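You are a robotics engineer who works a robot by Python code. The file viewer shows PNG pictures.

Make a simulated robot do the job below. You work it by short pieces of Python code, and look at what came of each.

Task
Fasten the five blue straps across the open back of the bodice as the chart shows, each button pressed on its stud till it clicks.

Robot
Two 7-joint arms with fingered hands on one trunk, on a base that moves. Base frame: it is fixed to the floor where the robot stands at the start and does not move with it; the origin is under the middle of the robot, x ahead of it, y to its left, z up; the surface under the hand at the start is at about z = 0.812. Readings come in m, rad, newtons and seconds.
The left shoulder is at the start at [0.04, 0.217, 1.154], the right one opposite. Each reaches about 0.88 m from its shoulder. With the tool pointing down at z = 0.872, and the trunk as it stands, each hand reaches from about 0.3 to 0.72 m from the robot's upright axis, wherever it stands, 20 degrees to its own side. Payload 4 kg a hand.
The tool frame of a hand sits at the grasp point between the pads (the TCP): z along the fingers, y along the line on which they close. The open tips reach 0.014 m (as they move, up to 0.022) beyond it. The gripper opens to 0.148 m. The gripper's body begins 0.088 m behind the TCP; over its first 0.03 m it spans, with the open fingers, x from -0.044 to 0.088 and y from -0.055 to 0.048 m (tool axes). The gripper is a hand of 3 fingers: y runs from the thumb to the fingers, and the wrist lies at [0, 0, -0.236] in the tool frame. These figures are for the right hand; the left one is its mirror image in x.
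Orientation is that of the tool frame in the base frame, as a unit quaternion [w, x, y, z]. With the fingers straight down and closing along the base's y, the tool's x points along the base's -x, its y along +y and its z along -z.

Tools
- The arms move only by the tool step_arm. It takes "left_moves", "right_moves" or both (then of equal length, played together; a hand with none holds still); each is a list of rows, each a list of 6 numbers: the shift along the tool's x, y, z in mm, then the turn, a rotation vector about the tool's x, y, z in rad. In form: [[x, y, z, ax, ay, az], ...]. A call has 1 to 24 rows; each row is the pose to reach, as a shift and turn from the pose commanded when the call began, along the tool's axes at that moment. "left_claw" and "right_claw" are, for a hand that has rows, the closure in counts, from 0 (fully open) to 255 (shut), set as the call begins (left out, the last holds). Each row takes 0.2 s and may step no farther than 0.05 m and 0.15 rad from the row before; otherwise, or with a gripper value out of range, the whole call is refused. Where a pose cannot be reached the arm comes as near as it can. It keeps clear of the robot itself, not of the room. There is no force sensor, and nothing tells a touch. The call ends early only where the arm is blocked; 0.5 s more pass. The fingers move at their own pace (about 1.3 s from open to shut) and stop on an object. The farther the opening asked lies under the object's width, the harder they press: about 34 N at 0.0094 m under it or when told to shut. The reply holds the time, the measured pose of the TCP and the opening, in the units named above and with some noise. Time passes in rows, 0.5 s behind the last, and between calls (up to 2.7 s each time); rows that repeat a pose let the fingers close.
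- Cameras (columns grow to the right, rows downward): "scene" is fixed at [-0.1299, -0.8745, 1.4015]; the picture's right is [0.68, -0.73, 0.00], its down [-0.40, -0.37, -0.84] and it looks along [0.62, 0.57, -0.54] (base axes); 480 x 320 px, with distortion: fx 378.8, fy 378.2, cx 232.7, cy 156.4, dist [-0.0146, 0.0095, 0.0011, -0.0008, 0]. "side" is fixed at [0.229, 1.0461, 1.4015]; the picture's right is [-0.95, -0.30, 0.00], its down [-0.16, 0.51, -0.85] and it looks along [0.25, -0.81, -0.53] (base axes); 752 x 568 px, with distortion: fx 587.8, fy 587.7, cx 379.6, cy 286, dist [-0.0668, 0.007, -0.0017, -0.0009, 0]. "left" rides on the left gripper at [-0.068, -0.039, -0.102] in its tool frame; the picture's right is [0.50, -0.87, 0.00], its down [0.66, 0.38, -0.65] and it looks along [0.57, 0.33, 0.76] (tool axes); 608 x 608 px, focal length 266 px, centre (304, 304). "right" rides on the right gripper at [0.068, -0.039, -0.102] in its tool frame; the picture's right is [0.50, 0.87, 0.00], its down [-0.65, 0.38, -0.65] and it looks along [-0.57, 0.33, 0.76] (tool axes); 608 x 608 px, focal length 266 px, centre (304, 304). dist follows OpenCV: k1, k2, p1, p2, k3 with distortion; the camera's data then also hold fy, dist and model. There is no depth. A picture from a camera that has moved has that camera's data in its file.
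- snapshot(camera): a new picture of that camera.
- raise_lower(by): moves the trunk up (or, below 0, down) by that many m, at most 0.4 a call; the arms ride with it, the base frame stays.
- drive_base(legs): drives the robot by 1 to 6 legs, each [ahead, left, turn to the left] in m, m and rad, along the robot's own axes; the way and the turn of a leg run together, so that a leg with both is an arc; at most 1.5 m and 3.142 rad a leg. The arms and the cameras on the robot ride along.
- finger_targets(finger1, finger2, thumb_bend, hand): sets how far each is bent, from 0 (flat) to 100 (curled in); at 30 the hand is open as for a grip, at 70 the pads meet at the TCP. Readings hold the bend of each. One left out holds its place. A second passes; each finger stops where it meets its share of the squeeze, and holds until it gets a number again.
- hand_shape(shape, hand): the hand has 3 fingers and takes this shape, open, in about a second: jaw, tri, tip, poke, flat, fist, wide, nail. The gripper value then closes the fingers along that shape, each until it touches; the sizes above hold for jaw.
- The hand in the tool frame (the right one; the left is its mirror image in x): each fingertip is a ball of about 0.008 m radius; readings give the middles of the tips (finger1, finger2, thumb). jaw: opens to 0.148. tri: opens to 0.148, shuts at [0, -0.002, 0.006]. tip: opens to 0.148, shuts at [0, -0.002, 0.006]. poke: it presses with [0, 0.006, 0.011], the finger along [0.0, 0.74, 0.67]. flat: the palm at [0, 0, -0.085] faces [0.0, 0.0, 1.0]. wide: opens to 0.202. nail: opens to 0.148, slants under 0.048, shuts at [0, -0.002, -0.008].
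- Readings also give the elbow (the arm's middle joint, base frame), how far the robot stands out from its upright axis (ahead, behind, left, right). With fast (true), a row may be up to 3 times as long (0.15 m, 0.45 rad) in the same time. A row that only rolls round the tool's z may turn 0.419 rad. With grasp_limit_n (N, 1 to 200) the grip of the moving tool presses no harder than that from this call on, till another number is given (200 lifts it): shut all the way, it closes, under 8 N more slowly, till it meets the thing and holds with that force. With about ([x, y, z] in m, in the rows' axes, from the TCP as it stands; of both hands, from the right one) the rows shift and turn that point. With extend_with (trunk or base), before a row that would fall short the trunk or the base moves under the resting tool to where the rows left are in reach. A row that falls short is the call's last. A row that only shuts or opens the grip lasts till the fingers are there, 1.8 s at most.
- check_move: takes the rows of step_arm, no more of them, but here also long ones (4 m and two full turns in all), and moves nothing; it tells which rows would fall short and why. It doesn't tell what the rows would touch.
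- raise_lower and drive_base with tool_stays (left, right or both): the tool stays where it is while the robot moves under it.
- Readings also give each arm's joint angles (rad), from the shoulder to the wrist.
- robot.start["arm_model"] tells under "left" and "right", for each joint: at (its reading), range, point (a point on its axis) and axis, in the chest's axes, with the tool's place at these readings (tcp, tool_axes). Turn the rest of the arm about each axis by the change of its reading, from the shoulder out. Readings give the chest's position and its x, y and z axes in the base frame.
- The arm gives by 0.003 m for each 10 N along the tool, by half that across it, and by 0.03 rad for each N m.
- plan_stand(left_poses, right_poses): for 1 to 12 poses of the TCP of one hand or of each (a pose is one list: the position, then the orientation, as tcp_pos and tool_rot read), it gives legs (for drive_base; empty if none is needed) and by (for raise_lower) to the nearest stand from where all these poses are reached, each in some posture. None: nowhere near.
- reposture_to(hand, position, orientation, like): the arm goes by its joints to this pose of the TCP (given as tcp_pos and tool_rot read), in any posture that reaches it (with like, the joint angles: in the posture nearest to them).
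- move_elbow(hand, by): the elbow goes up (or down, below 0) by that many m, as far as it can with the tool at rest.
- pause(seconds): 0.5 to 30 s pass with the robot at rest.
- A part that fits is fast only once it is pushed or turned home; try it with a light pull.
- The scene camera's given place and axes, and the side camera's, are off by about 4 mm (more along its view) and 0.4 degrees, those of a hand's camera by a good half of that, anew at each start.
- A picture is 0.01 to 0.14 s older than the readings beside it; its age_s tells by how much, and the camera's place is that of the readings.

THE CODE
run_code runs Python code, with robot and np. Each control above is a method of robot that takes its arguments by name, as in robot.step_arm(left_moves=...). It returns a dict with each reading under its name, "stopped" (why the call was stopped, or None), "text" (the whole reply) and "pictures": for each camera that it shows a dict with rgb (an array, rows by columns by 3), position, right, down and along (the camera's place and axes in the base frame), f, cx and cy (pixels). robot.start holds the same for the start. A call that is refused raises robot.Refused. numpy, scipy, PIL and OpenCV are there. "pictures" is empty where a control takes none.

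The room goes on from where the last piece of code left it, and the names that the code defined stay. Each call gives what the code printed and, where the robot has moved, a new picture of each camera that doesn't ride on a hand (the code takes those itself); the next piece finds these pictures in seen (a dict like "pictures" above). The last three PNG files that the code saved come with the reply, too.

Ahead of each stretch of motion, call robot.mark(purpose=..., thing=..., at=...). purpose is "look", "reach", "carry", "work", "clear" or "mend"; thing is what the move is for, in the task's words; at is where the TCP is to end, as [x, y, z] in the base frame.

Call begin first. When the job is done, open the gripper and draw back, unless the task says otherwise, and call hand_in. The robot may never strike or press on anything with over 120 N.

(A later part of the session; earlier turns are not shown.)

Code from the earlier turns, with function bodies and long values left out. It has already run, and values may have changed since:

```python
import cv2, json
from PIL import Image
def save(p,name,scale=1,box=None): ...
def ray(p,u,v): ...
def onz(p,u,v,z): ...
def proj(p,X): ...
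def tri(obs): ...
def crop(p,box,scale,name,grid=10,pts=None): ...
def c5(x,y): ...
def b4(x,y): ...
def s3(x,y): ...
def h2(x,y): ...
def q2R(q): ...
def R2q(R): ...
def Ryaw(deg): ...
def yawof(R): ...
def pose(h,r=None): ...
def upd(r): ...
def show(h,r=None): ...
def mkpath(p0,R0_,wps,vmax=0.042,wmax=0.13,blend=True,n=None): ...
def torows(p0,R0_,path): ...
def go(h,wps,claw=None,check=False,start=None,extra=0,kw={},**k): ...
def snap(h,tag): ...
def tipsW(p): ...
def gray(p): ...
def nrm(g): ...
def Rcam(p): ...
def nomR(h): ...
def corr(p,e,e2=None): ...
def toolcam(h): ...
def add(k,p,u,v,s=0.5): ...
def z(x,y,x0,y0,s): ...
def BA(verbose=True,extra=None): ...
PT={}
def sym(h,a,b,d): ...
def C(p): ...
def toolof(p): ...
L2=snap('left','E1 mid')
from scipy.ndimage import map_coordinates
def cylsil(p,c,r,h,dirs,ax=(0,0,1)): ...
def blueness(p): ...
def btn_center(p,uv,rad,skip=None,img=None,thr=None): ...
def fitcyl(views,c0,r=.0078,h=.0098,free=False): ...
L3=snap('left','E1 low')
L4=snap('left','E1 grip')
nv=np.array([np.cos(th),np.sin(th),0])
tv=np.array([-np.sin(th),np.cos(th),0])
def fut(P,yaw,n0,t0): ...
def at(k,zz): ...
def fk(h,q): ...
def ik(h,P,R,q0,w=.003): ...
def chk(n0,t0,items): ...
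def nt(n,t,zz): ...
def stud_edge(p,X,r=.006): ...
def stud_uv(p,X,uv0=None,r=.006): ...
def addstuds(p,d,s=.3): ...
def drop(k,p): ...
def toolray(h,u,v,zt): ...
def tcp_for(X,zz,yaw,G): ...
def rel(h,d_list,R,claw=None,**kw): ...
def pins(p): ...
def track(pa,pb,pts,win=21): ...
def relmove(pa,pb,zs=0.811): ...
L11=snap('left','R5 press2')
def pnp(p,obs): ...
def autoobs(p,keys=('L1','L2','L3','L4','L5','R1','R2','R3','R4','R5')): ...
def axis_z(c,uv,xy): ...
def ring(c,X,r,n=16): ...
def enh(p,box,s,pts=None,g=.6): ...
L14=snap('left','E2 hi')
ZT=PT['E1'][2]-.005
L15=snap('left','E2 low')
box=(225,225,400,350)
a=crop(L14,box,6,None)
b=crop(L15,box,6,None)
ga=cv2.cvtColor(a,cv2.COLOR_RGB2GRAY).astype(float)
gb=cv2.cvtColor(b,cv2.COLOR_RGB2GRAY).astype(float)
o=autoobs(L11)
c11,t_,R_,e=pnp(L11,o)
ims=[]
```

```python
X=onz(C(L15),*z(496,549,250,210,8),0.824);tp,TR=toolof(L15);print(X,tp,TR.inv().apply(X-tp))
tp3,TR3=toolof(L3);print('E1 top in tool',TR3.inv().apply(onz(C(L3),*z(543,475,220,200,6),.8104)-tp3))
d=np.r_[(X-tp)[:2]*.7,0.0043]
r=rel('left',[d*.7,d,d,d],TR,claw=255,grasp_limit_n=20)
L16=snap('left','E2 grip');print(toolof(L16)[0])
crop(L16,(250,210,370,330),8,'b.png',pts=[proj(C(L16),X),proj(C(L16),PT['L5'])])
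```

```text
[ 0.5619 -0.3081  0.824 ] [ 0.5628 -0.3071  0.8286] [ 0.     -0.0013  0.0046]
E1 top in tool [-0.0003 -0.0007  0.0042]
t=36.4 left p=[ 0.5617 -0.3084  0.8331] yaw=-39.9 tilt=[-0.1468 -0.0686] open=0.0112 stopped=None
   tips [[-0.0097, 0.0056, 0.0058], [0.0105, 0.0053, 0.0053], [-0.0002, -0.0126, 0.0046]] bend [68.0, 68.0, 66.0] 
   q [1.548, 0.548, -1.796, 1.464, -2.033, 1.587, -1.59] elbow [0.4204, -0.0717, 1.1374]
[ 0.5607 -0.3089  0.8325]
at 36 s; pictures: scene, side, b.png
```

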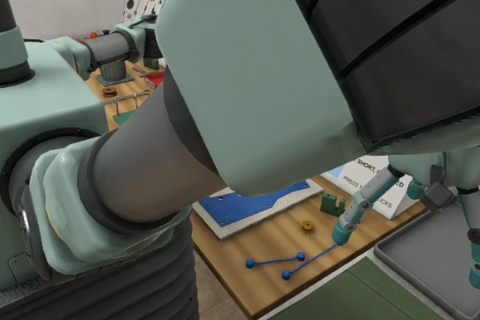

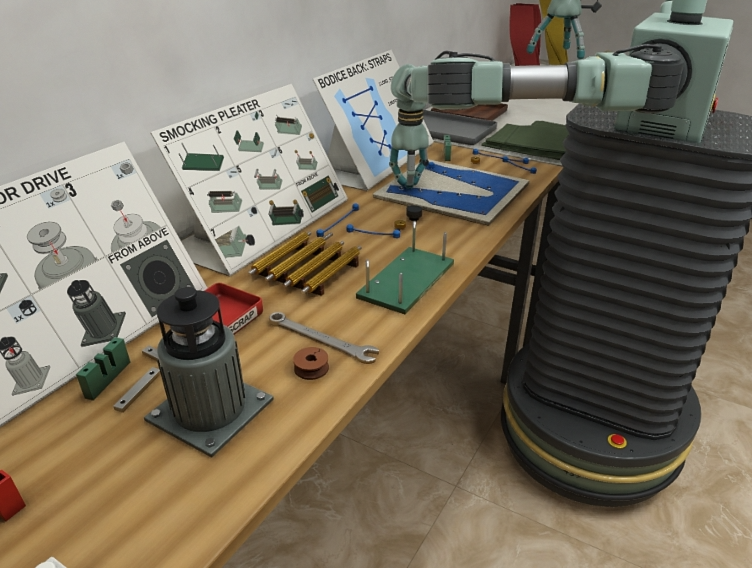

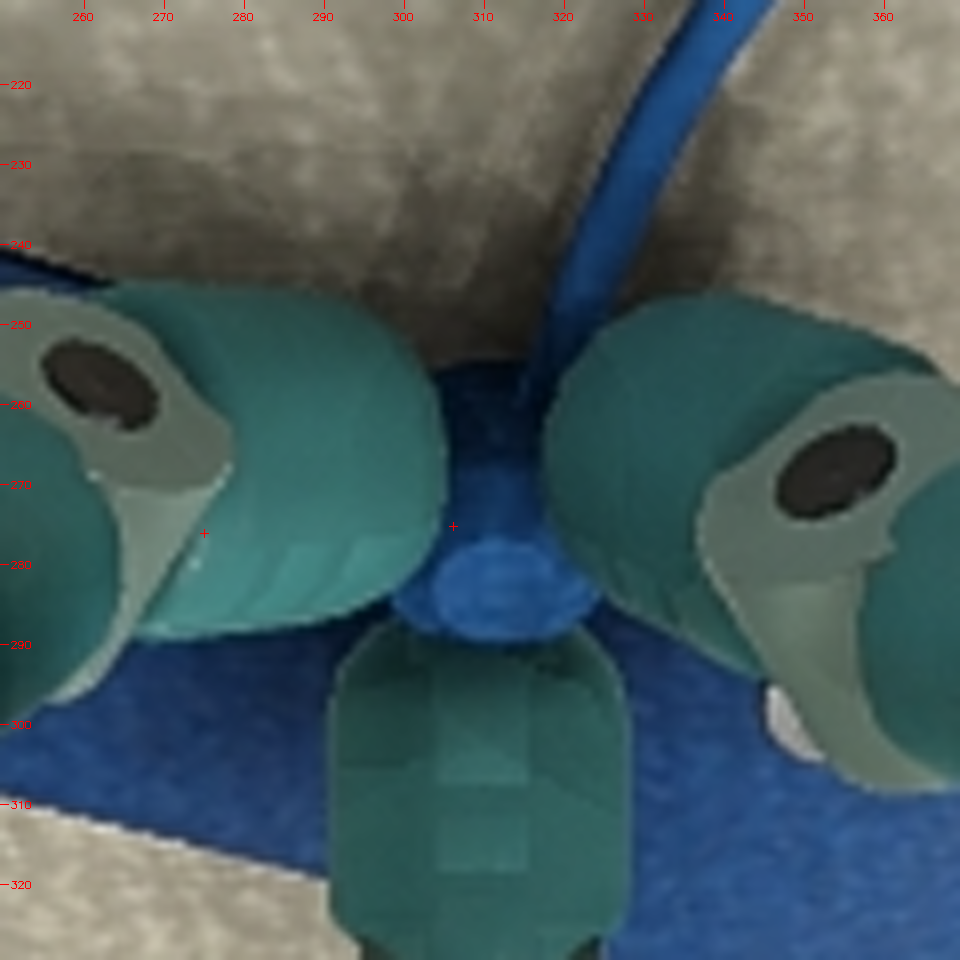

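```python
robot.mark(purpose='carry',thing='free button of the long strap',at=[0.5756,-0.295,0.829])
tp,TR=toolof(L16)
d=np.r_[(PT['L5']-tp)[:2],0]
r=rel('left',[[0,0,.001],[0,0,.004],[0,0,.008]+d*.1,[0,0,.014]+d*.35,[0,0,.018]+d*.7,[0,0,.020]+d*.93,[0,0,.020]+d],TR,grasp_limit_n=2)
L17=snap('left','L5 hover');print(toolof(L17)[0])
crop(L17,(250,210,370,330),8,'b.png',pts=[proj(C(L17),PT['L5'])])
```

```text
t=38.5 left p=[ 0.5751 -0.2934  0.8526] yaw=-39.9 tilt=[-0.1468 -0.0686] open=0.0123 stopped=None
   tips [[-0.012, 0.0065, 0.0055], [0.0125, 0.007, 0.0056], [0.0002, -0.0148, 0.0065]] bend [67.0, 67.0, 66.0] 
   q [1.587, 0.564, -1.799, 1.422, -2.004, 1.614, -1.667] elbow [0.4205, -0.0662, 1.1491]
[ 0.5754 -0.2949  0.8497]
at 38 s; pictures: scene, side, b.png
```

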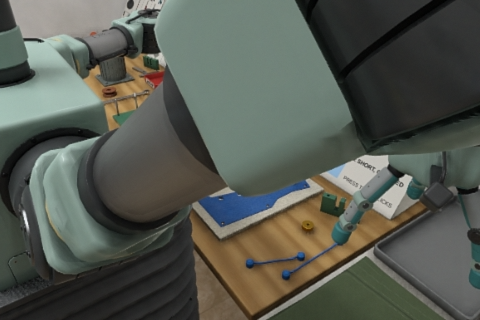

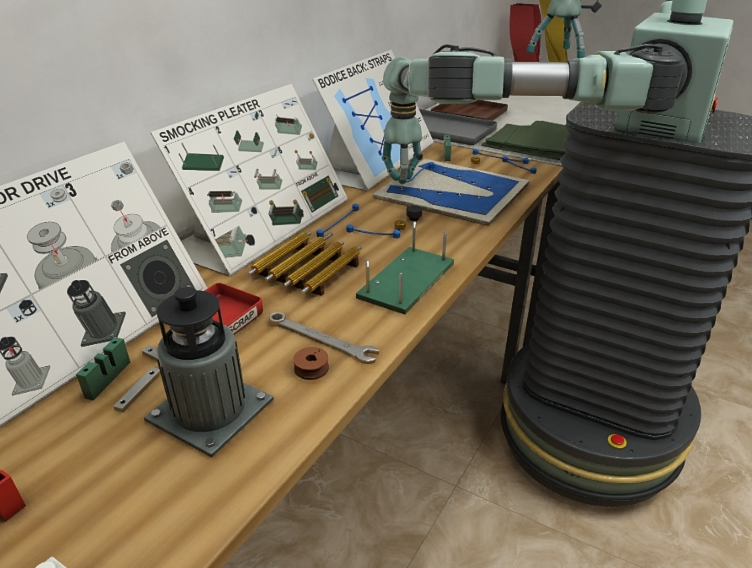

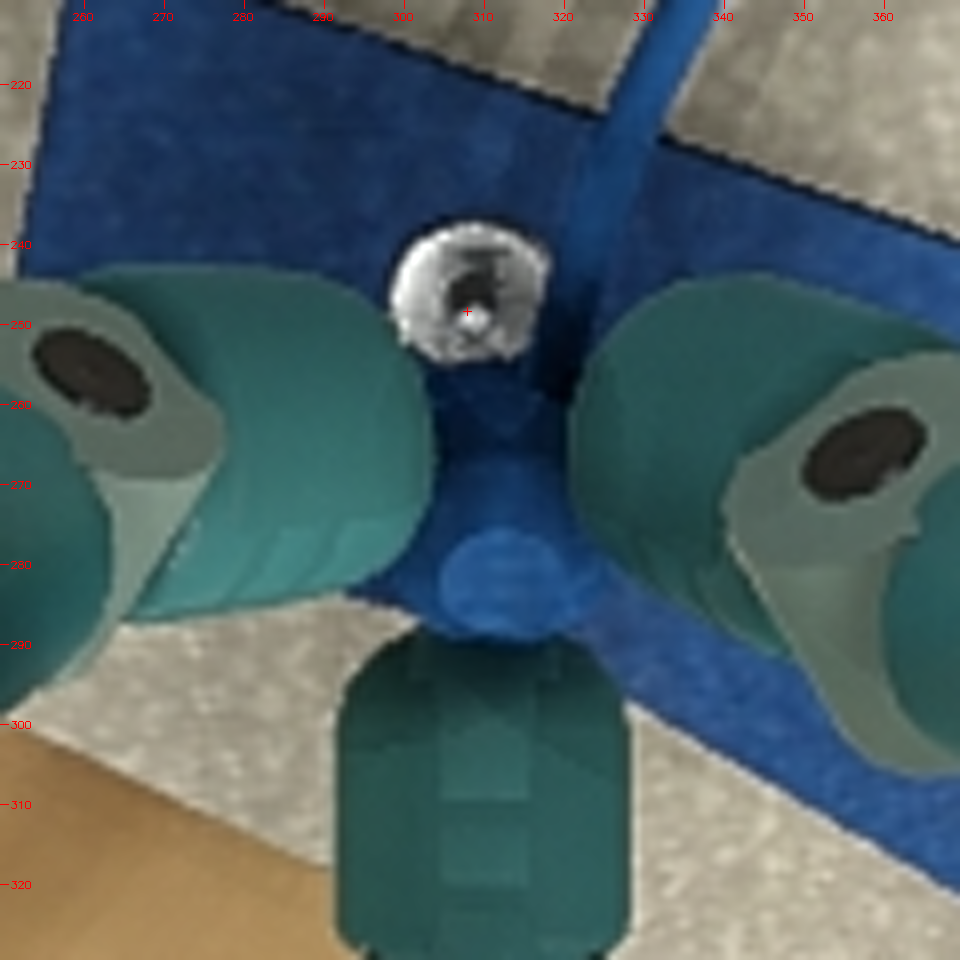

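```python
def gold_uv(p,X,c=None):
    c=c or C(p);uv=proj(c,X);d=(np.array(X)-c['position'])@c['along']
    if d<0.05 or not(12<uv[0]<596 and 12<uv[1]<596):return None
    im=p['rgb'].astype(float)+4;y=(im[...,0]-im[...,2])/(im[...,0]+im[...,2])
    rg=ring(c,X,.0075,24);m=np.zeros((608,608),np.uint8);cv2.fillPoly(m,[np.round(rg).astype(np.int32)],1)
    w=np.clip((y+.15)/.4,0,1)*m
    exp=cv2.contourArea(ring(c,X,.0038,24).astype(np.float32))
    if not .55*exp<w.sum()<1.4*exp:return None
    yy,xx=np.mgrid[:608,:608];return np.array([(w*xx).sum(),(w*yy).sum()])/w.sum()
FREE=['L1','L2','L3','L4','L5','R1','R2','R3','R4']
def locate(p,man={},verbose=True):
    o=autoobs(p,FREE)
    for k in('pin','pinL','pinR','pinM','pinN','pinO'):
        if k in PT:
            uv=gold_uv(p,PT[k])
            if uv is not None:o[k]=uv
    o.update(man)
    c,t_,R_,e=pnp(p,o)
    p['c'],p['t'],p['TR']=c,t_,R_
    if verbose:print(list(o),'tool',t_,'cam-reading',toolof(p)[0],'res',e)
    return c,t_,R_
c,t_,R_=locate(L17)
save(L17,'a.png',2)
G=toolray('left',311.9,283.0,.0013);print('G',G,'E1 was',toolray('left',308.5,286.5,-.001))
print('button',t_+R_.apply(G),'stud',PT['L5'])
locate(L16);locate(L15);
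```

```text
['L1', 'L2', 'L5', 'pinL', 'pinM'] tool [ 0.5759 -0.2938  0.8508] cam-reading [ 0.5754 -0.2949  0.8497] res [ 0.2  0.2 -0.3 -0.   1.  -0.1 -0.7  0.3  0.  -0.4]
G [ 0.0006 -0.0012  0.0013] E1 was [ 0.0001  0.0005 -0.001 ]
button [ 0.5747 -0.2944  0.8496] stud [ 0.5756 -0.2949  0.8139]
['L1', 'pin', 'pinL', 'pinM'] tool [ 0.5589 -0.3065  0.8292] cam-reading [ 0.5607 -0.3089  0.8325] res [-0.  -0.2  0.3  0.9  0.2  0.1 -2.  -0.2]
['L1', 'L4', 'L5', 'pin', 'pinL', 'pinM'] tool [ 0.5629 -0.3073  0.8289] cam-reading [ 0.5628 -0.3071  0.8286] res [ 0.1  0.   0.1 -0.1  0.2  0.1 -0.1  0.  -0.1  0.1 -0.2 -0.2]
at 38 s; pictures: a.png
```

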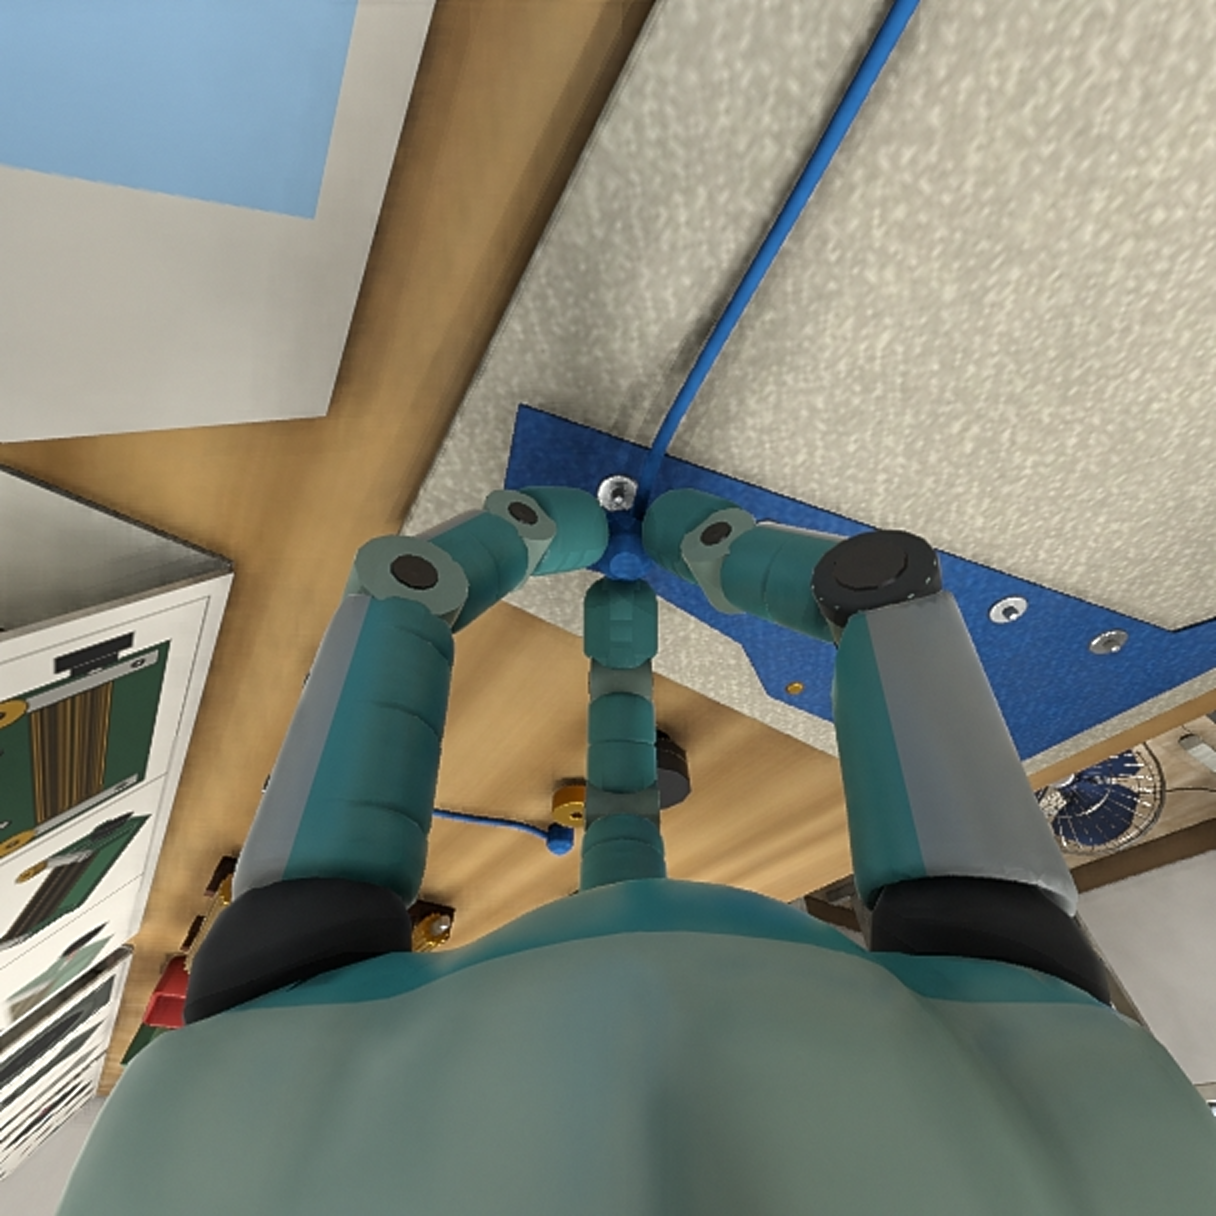

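```python
def gold_uv(p,X,c=None):
    c=c or C(p);uv=proj(c,X);d=(np.array(X)-c['position'])@c['along']
    if d<0.05 or not(12<uv[0]<596 and 12<uv[1]<596):return None
    im=p['rgb'].astype(float)+4;y=(im[...,0]-im[...,2])/(im[...,0]+im[...,2])
    rg=ring(c,X,.0072,24);m=np.zeros((608,608),np.uint8);cv2.fillPoly(m,[np.round(rg).astype(np.int32)],1)
    w=np.clip((y+.15)/.4,0,1)*m
    exp=cv2.contourArea(ring(c,X,.0038,24).astype(np.float32))
    if not .55*exp<w.sum()<1.4*exp:return None
    yy,xx=np.mgrid[:608,:608];q=np.array([(w*xx).sum(),(w*yy).sum()])/w.sum()
    rg=ring(c,X,.006,24)+q-uv;v=map_coordinates(y,[rg[:,1],rg[:,0]],order=1)
    if np.mean(v<-.25)<.8 or y[int(round(q[1])),int(round(q[0]))]<.25:return None
    return q
c,t_,R_=locate(L17,dict(cL1=h2(519,404)))
print('button',t_+R_.apply(G),'stud',PT['L5'],np.degrees(R_.apply([0,0,1])))
print(stud_uv(L17,PT['L5']),proj(c,PT['L5']))
```

```text
['L1', 'L2', 'L5', 'pinM', 'cL1'] tool [ 0.5754 -0.2939  0.8501] cam-reading [ 0.5754 -0.2949  0.8497] res [ 0.4  0.1 -0.3 -0.   0.1  0.3 -0.2 -0.1  0.1 -0.2]
button [ 0.5742 -0.2944  0.8488] stud [ 0.5756 -0.2949  0.8139] [ -0.2387  -0.2341 -57.2948]
(array([308.3531, 246.3361]), np.float64(0.006233724045369854), 48, np.float64(0.20549035113762854)) [308.4543 246.6442]
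at 38 s; pictures: none, as the robot has not moved
```

```python
robot.mark(purpose='work',thing='button of the long strap onto the top left stud',at=[0.5768,-0.2944,0.830])
def press(p,stud,G,zc,over=.007):
    t_,R_=p['t'],p['TR'];b=t_+R_.apply(G);dx=np.r_[(PT[stud]-b)[:2],0];h=t_[2]-zc
    print('correction',dx*1000,'drop',h)
    zs=[.2*h,.5*h,h-.005,h-.002,h+.001,h+.004,h+over,h+over];fs=[.5,.9,1,1,1,1,1,1]
    r=rel('left',[dx*f-[0,0,q] for f,q in zip(fs,zs)],R_,grasp_limit_n=20)
    return r
press(L17,'L5',G,0.831)
L18=snap('left','L5 pressed')
crop(L18,(250,210,370,330),8,'b.png',pts=[proj(C(L18),PT['L5'])]);save(L18,'a.png',2)
FREE.remove('L5');c,t_,R_=locate(L18);print('button',t_+R_.apply(G))
```

```text
correction [ 1.4731 -0.4774  0.    ] drop 0.01909994191712816
t=40.2 left p=[ 0.5783 -0.2953  0.8304] yaw=-39.8 tilt=[ 0.0298 -0.2546] open=0.0139 stopped=None
   tips [[-0.0101, 0.005, 0.0049], [0.0101, 0.0056, 0.005], [0.0001, -0.0128, 0.0043]] bend [69.0, 69.0, 66.0] 
   q [1.545, 0.552, -1.801, 1.393, -2.014, 1.574, -1.662] elbow [0.4195, -0.0706, 1.1368]
['L1', 'L2', 'pinM'] tool [ 0.5779 -0.2953  0.8298] cam-reading [ 0.578  -0.2966  0.8306] res [ 0.   0.  -0.   0.1 -0.  -0.2]
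button [ 0.5767 -0.2959  0.8286]
at 40 s; pictures: scene, side, b.png, a.png
```

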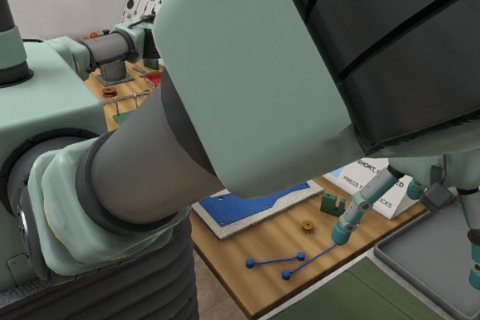

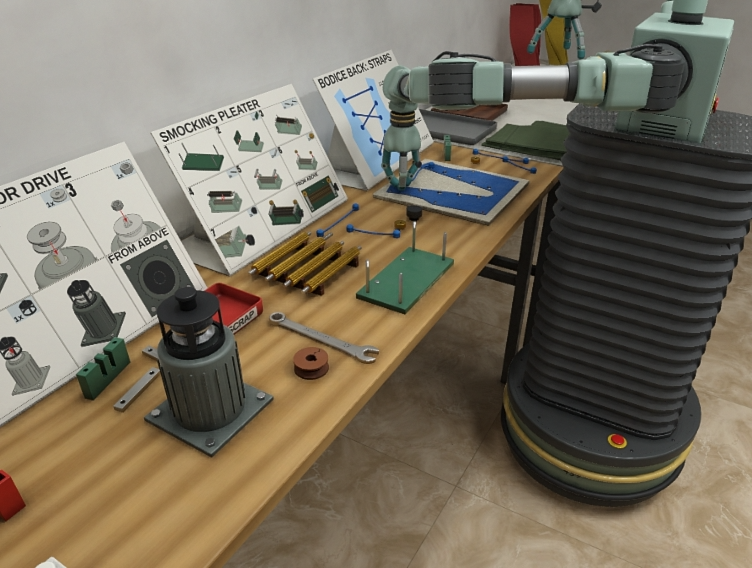

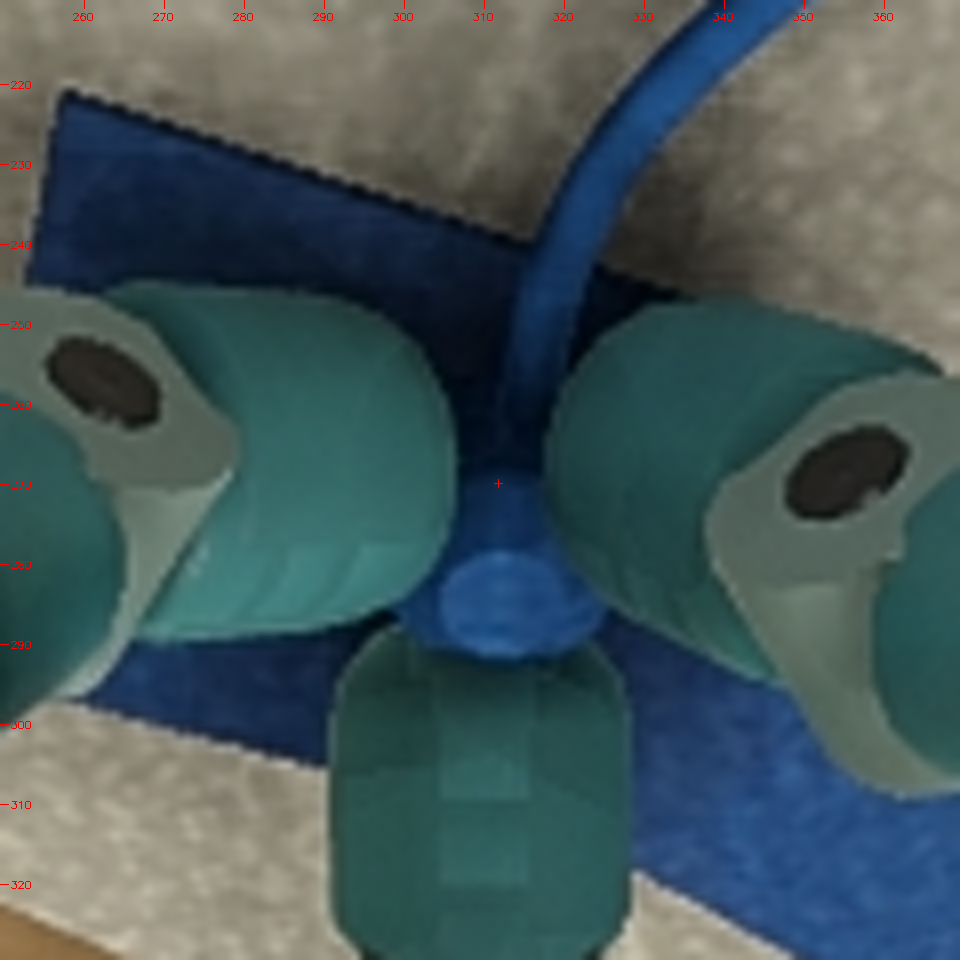

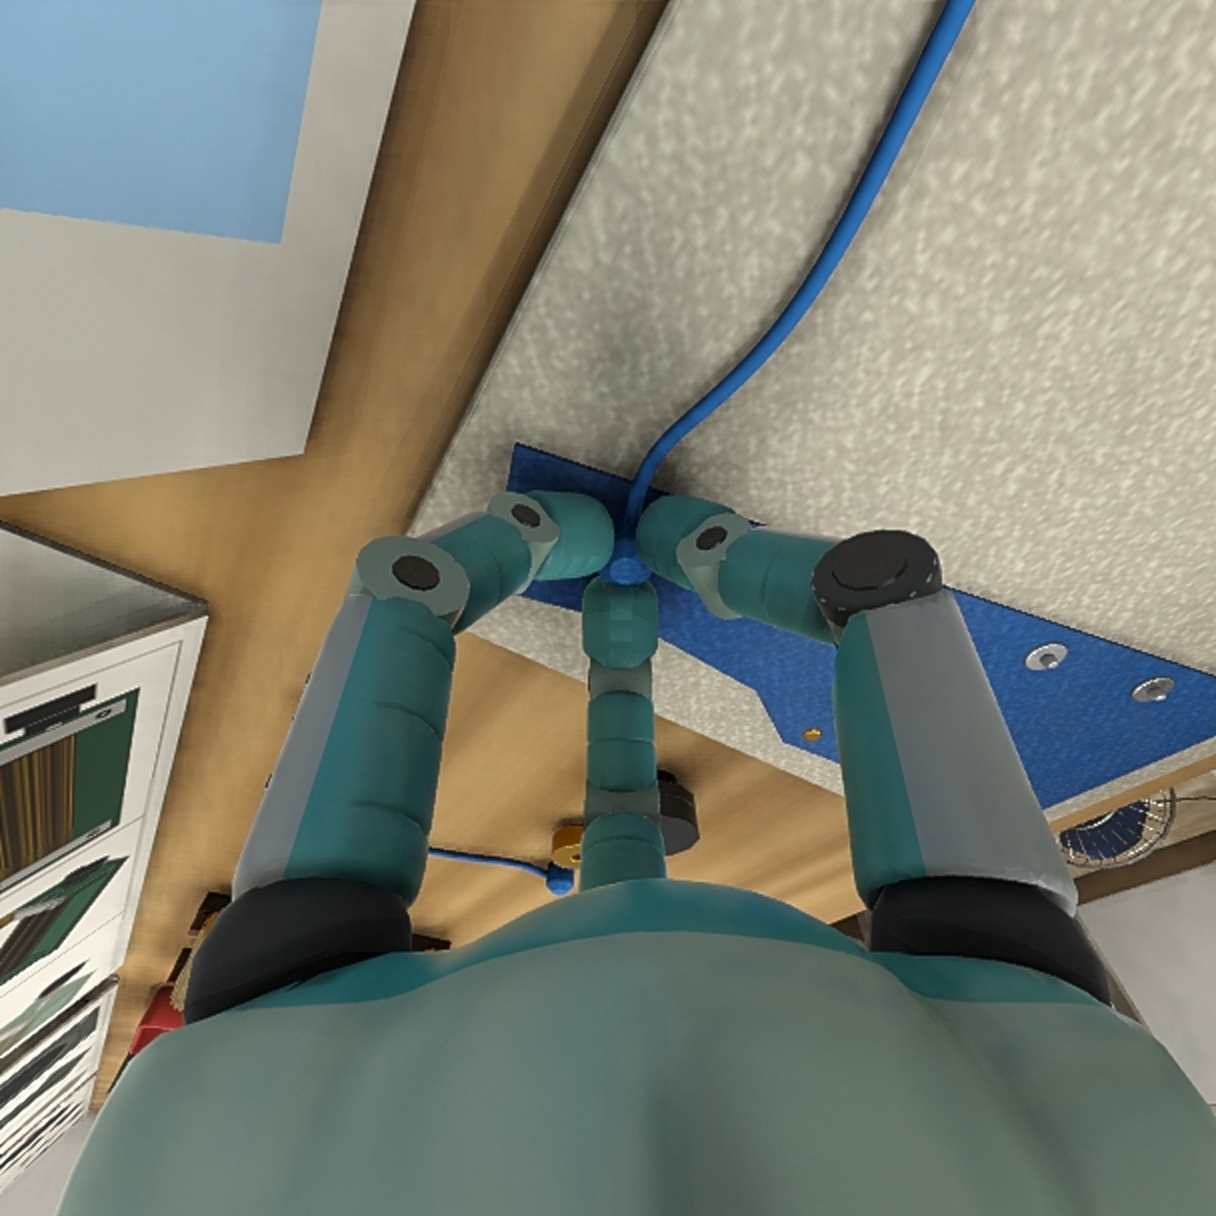

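```python
c,t_,R_=locate(L18,dict(cL1=z(63,92,250,210,8)));print('button',t_+R_.apply(G), axis_z(c,(312.5,284.8),PT['L5']))
def pull(p,name,X):
    robot.mark(purpose='work',thing='light pull on the button on the '+name,at=[float(X[0]),float(X[1]),0.838])
    return rel('left',[[0,0,.004],[0,0,.007],[0,0,.009],[0,0,.0115],[0,0,.014]],toolof(p)[1],grasp_limit_n=2)
pull(L18,'top left stud',PT['L5'])
L19=snap('left','L5 pulled');print(toolof(L19)[0],relmove(L18,L19))
crop(L19,(250,210,370,330),8,'b.png',pts=[proj(C(L19),PT['L5']+[0,0,.0143])])
```

```text
['L1', 'L2', 'pinM', 'cL1'] tool [ 0.5775 -0.2952  0.8295] cam-reading [ 0.578  -0.2966  0.8306] res [ 0.1 -0.  -0.   0.1 -0.2 -0.1  0.1  0. ]
button [ 0.5763 -0.2957  0.8282] (np.float64(0.8283), 0.01)
t=41.8 left p=[ 0.5791 -0.2953  0.8395] yaw=-39.9 tilt=[-0.2936 -0.1373] open=0.011 stopped=None
   tips [[-0.008, 0.0041, 0.0036], [0.0085, 0.0044, 0.003], [0.0001, -0.0128, 0.0053]] bend [70.0, 69.0, 67.0] 
   q [1.566, 0.557, -1.803, 1.405, -2.007, 1.592, -1.667] elbow [0.4186, -0.0687, 1.1434]
[ 0.5773 -0.295   0.8386] (array([-0.16,  0.64,  8.92]), array([ 4.9,  3. , -0.9]), 194, 0.09)
at 42 s; pictures: scene, side, b.png
```

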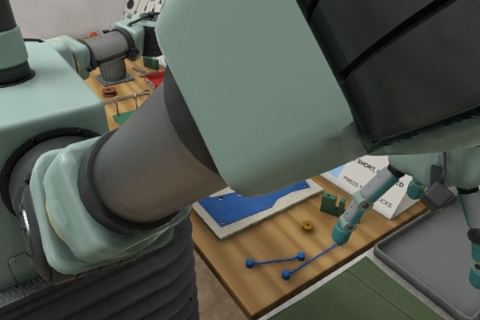

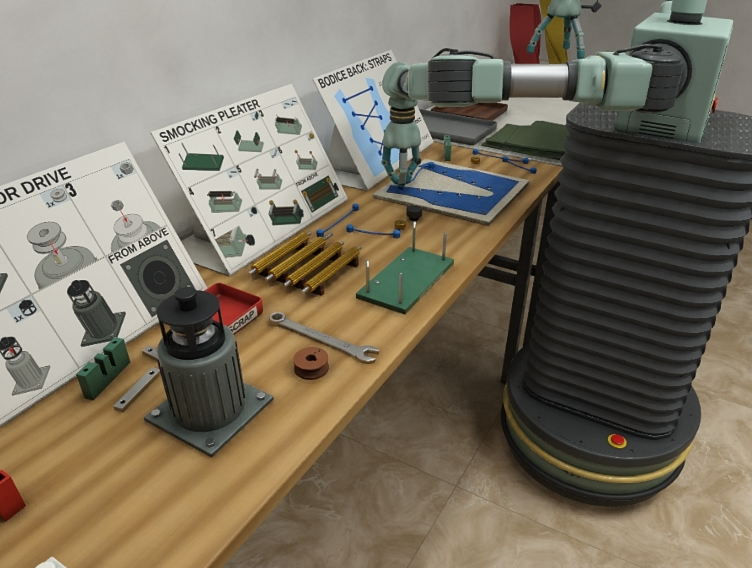

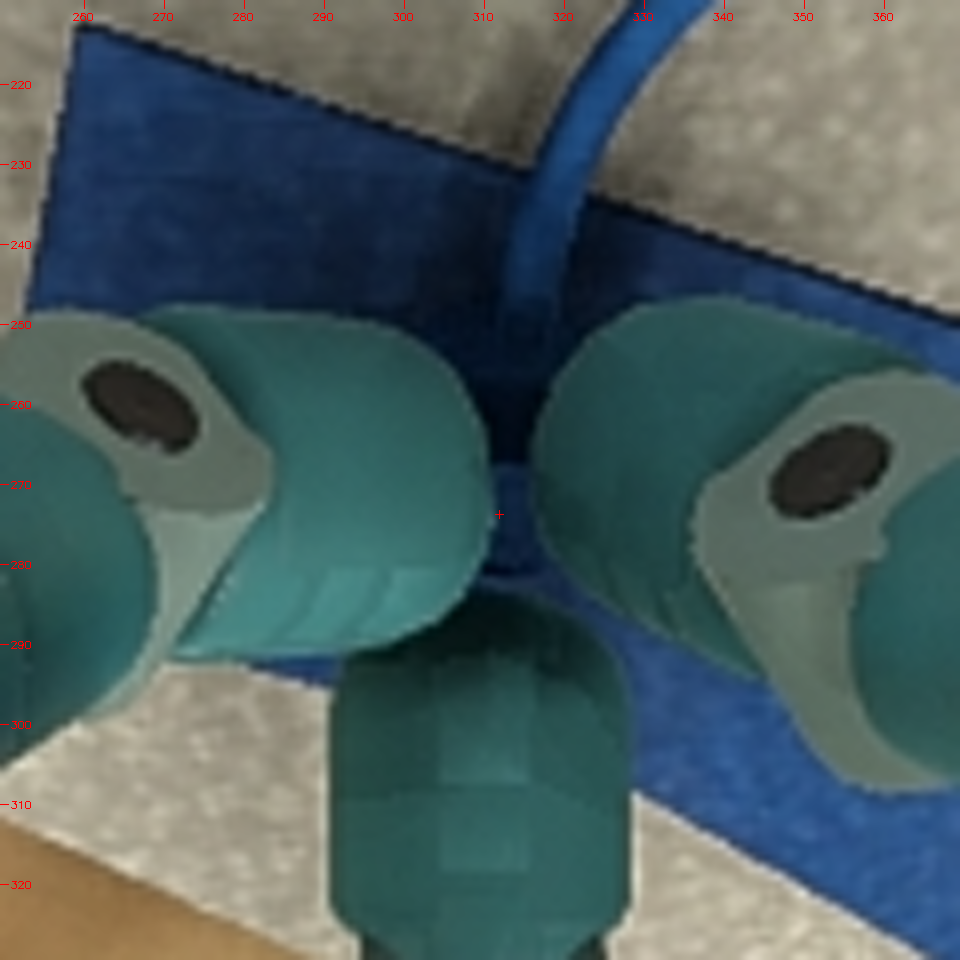

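```python
a=onz(L17['c'],*h2(326,414),.80);b=onz(L17['c'],*h2(235,572),.80);print('chart corners n,t',a@nv,a@tv,b@nv,b@tv,'D1',PT['D1'],PT['D1']@nv,PT['D1']@tv)
robot.mark(purpose='reach',thing='button of a medium blue strap',at=[0.655,-0.171,0.816])
tp,TR=toolof(L19)
wps=[(tp+[0.003,0.006,0.03],Ryaw(-42)),(at('D1',0.878)+[-0.02,-0.03,0],Ryaw(-56)),(at('D1',0.858)+[-0.002,0,0],Ryaw(-60))]
go('left',wps,start=(tp,TR),check=True,vmax=0.035)
r=go('left',wps,start=(tp,TR),claw=204,vmax=0.035,kw=dict(grasp_limit_n=20))
L20=snap('left','D1 hi');print(toolof(L20)[0])
crop(L20,(250,190,370,310),8,'b.png',pts=[proj(C(L20),PT['D1'])]);save(L20,'a.png',2)
```

```text
chart corners n,t 0.7081515995226285 -0.13026117008752947 0.7212898634751767 -0.053124613901338276 D1 [ 0.6556 -0.1715  0.8061] 0.6773109368494191 -0.02316809862802048
7 every row is in reach
left fingertips at the last pose, as now bent (base frame): [[0.662, -0.177, 0.854], [0.655, -0.162, 0.854], [0.644, -0.178, 0.854]]
t=44.0 left p=[ 0.6561 -0.171   0.8579] yaw=-60.0 tilt=[-0.3131 -0.0839] open=0.0299 stopped=None
   tips [[-0.0201, 0.0106, 0.0058], [0.0203, 0.0106, 0.0061], [-0.0005, -0.023, 0.0068]] bend [62.0, 62.0, 62.0] 
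   q [1.614, 0.634, -1.881, 1.028, -1.868, 1.609, -2.503] elbow [0.4125, -0.0423, 1.1555]
[ 0.6547 -0.1709  0.8591]
at 44 s; pictures: scene, side, b.png, a.png
```

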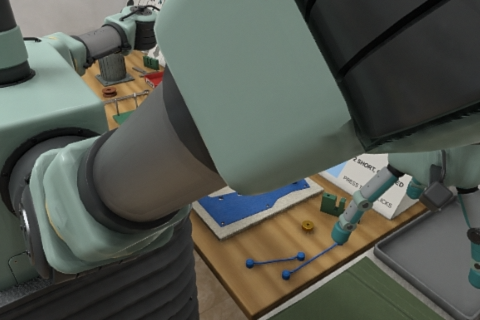

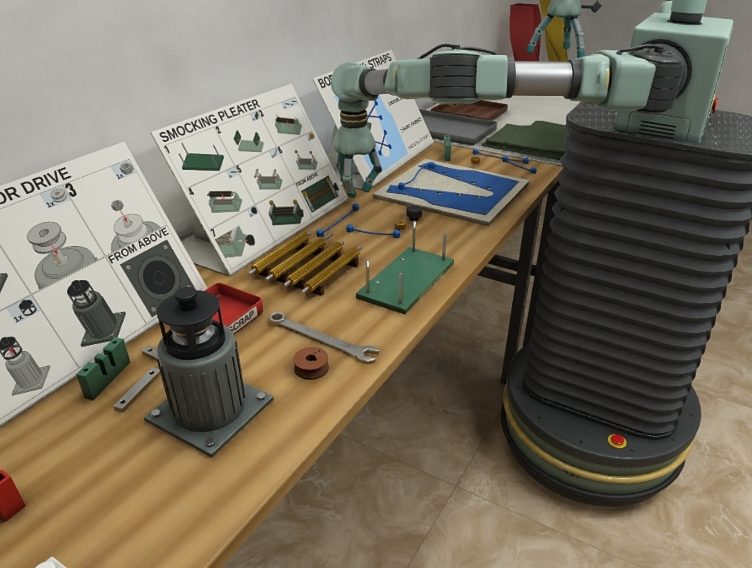

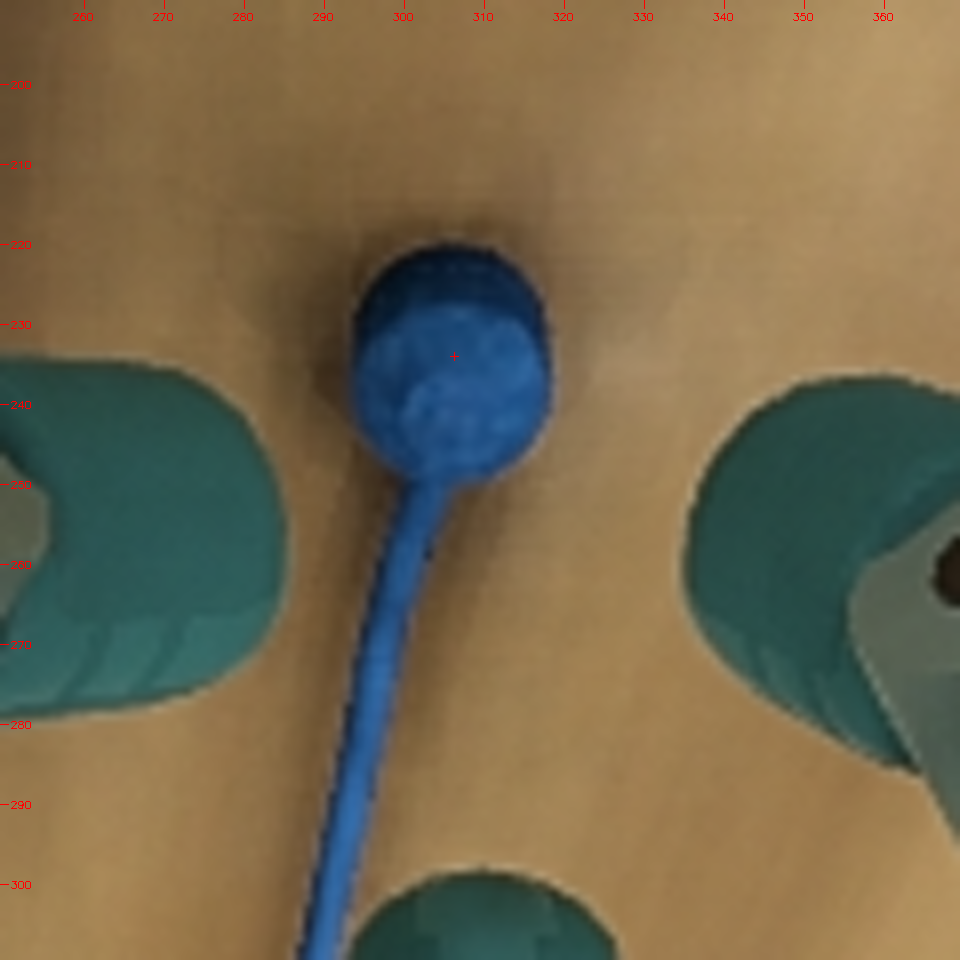

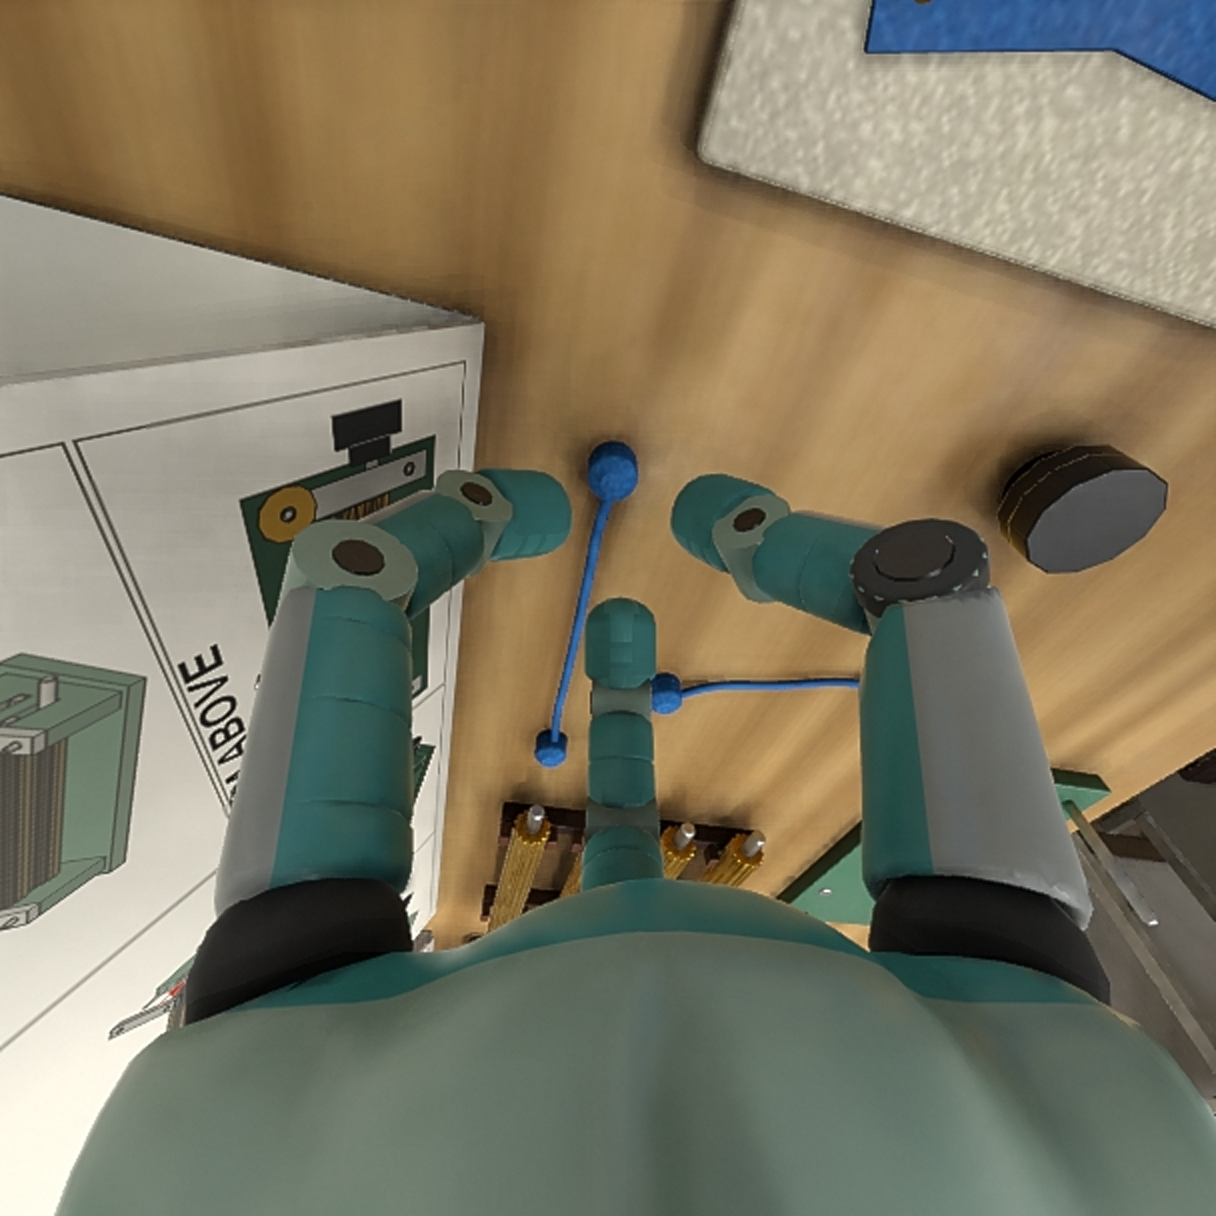

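```python
TOPT=0.8104
X=onz(C(L20),*z(453,394,250,190,8),TOPT);print(X)
GC=np.array([0.0,0.0,0])
tg=tcp_for(X,0.8150,-44,GC)
r=go('left',[(tg[0]+[0,0,.012],tg[1]),tg],start=toolof(L20),vmax=0.014)
L21=snap('left','D1 low');tp,TR=toolof(L21);print(tp)
crop(L21,(250,210,370,330),8,'b.png',pts=[proj(C(L21),X)]);save(L21,'a.png',2)
```

```text
[ 0.6558 -0.1705  0.8104]
t=45.5 left p=[ 0.6568 -0.1708  0.815 ] yaw=-44.0 tilt=[ 0.3819 -0.2781] open=0.0298 stopped=None
   tips [[-0.0201, 0.0106, 0.0058], [0.0203, 0.0106, 0.0061], [-0.0005, -0.023, 0.0068]] bend [62.0, 62.0, 62.0] 
   q [1.52, 0.623, -1.845, 0.995, -1.883, 1.527, -2.201] elbow [0.4119, -0.0442, 1.1288]
[ 0.6567 -0.1727  0.8162]
at 45 s; pictures: scene, side, b.png, a.png
```

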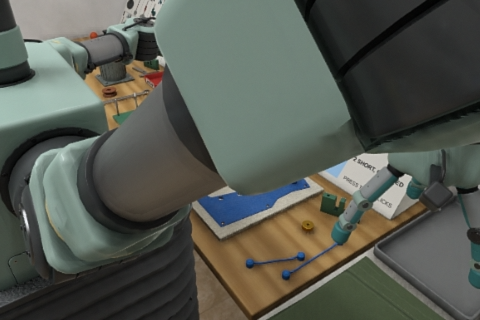

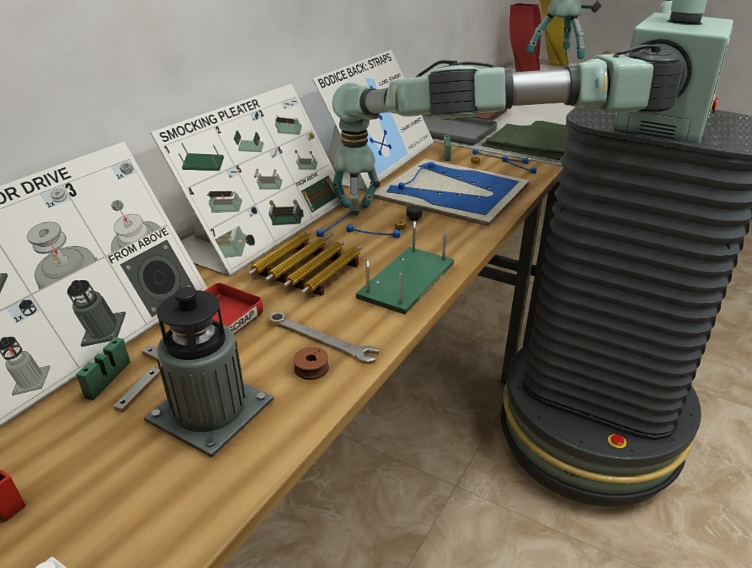

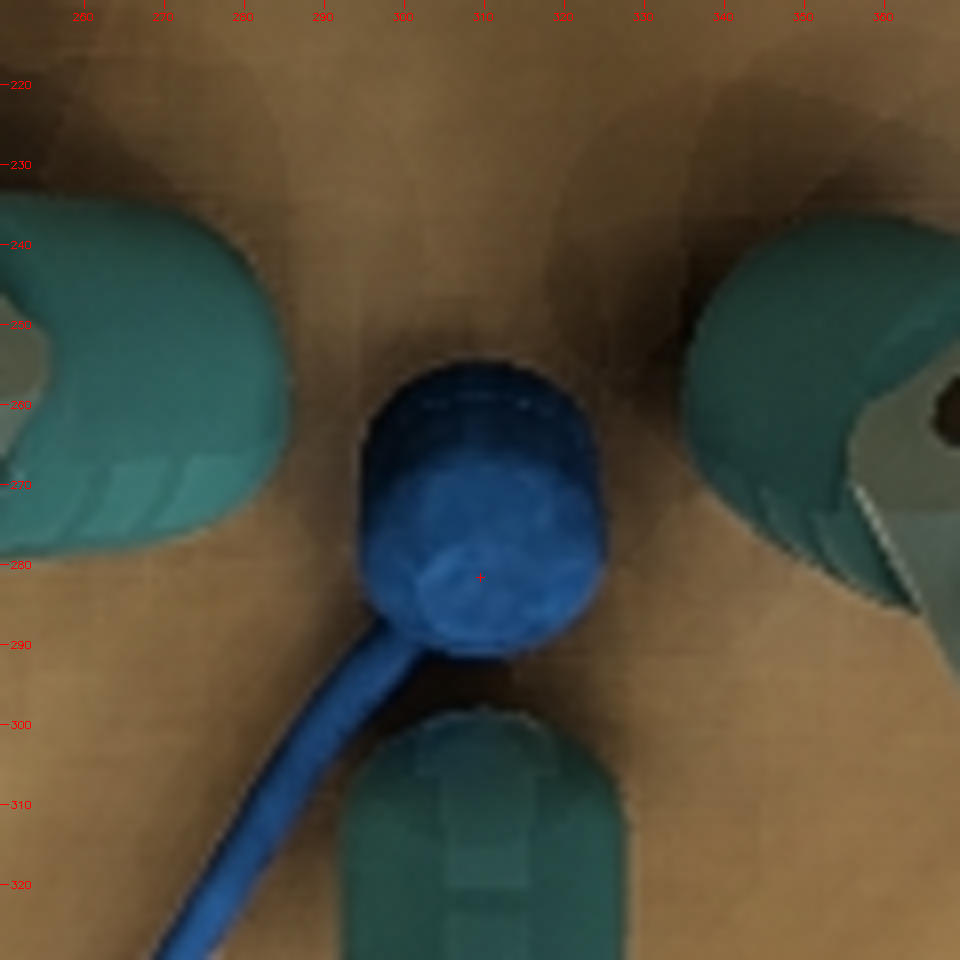

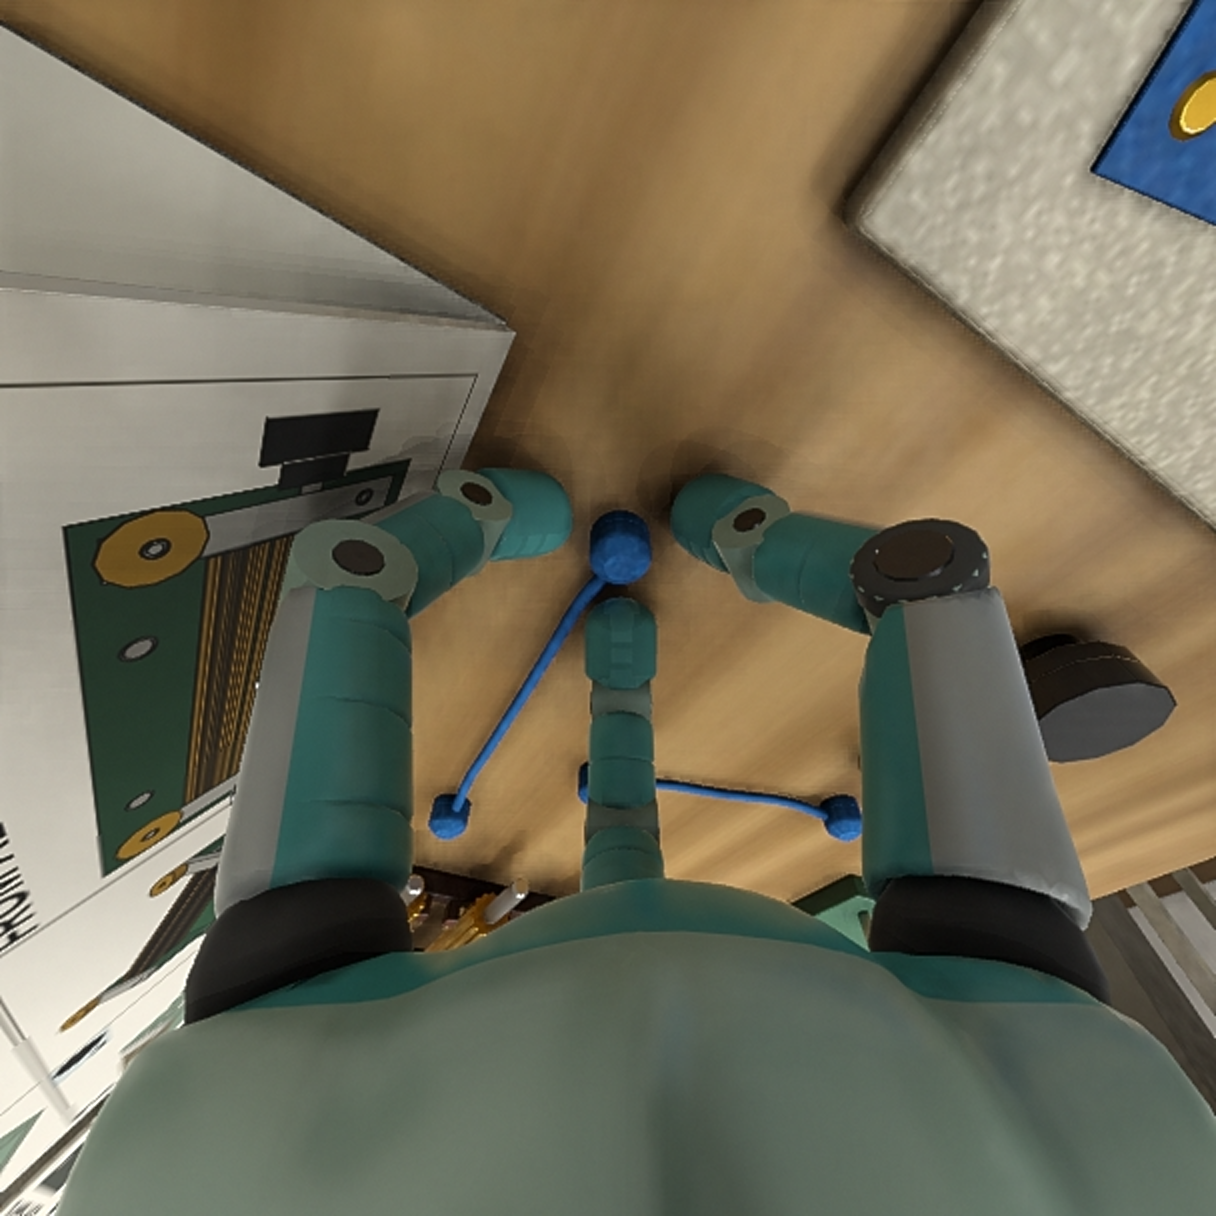

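```python
def close(tag,dz=0.0,dxy=(0,0)):
    TR=pose('left')[1];d=np.r_[dxy,dz]
    r=rel('left',[d,d] if (dz or any(dxy)) else [d],TR,claw=255,grasp_limit_n=20)
    p=snap('left',tag);print(toolof(p)[0]);return p
L22=close('D1 grip',0.0008)
crop(L22,(270,230,350,310),12,'b.png')
```

```text
t=47.0 left p=[ 0.6566 -0.1713  0.8145] yaw=-44.2 tilt=[ 0.3385 -0.3845] open=0.0096 stopped=None
   tips [[-0.012, 0.0075, 0.0066], [0.0112, 0.0071, 0.0055], [0.0001, -0.0103, 0.0049]] bend [67.0, 68.0, 68.0] 
   q [1.52, 0.623, -1.845, 0.998, -1.885, 1.527, -2.199] elbow [0.4119, -0.0442, 1.1288]
[ 0.6564 -0.1731  0.8156]
at 47 s; pictures: scene, side, b.png
```

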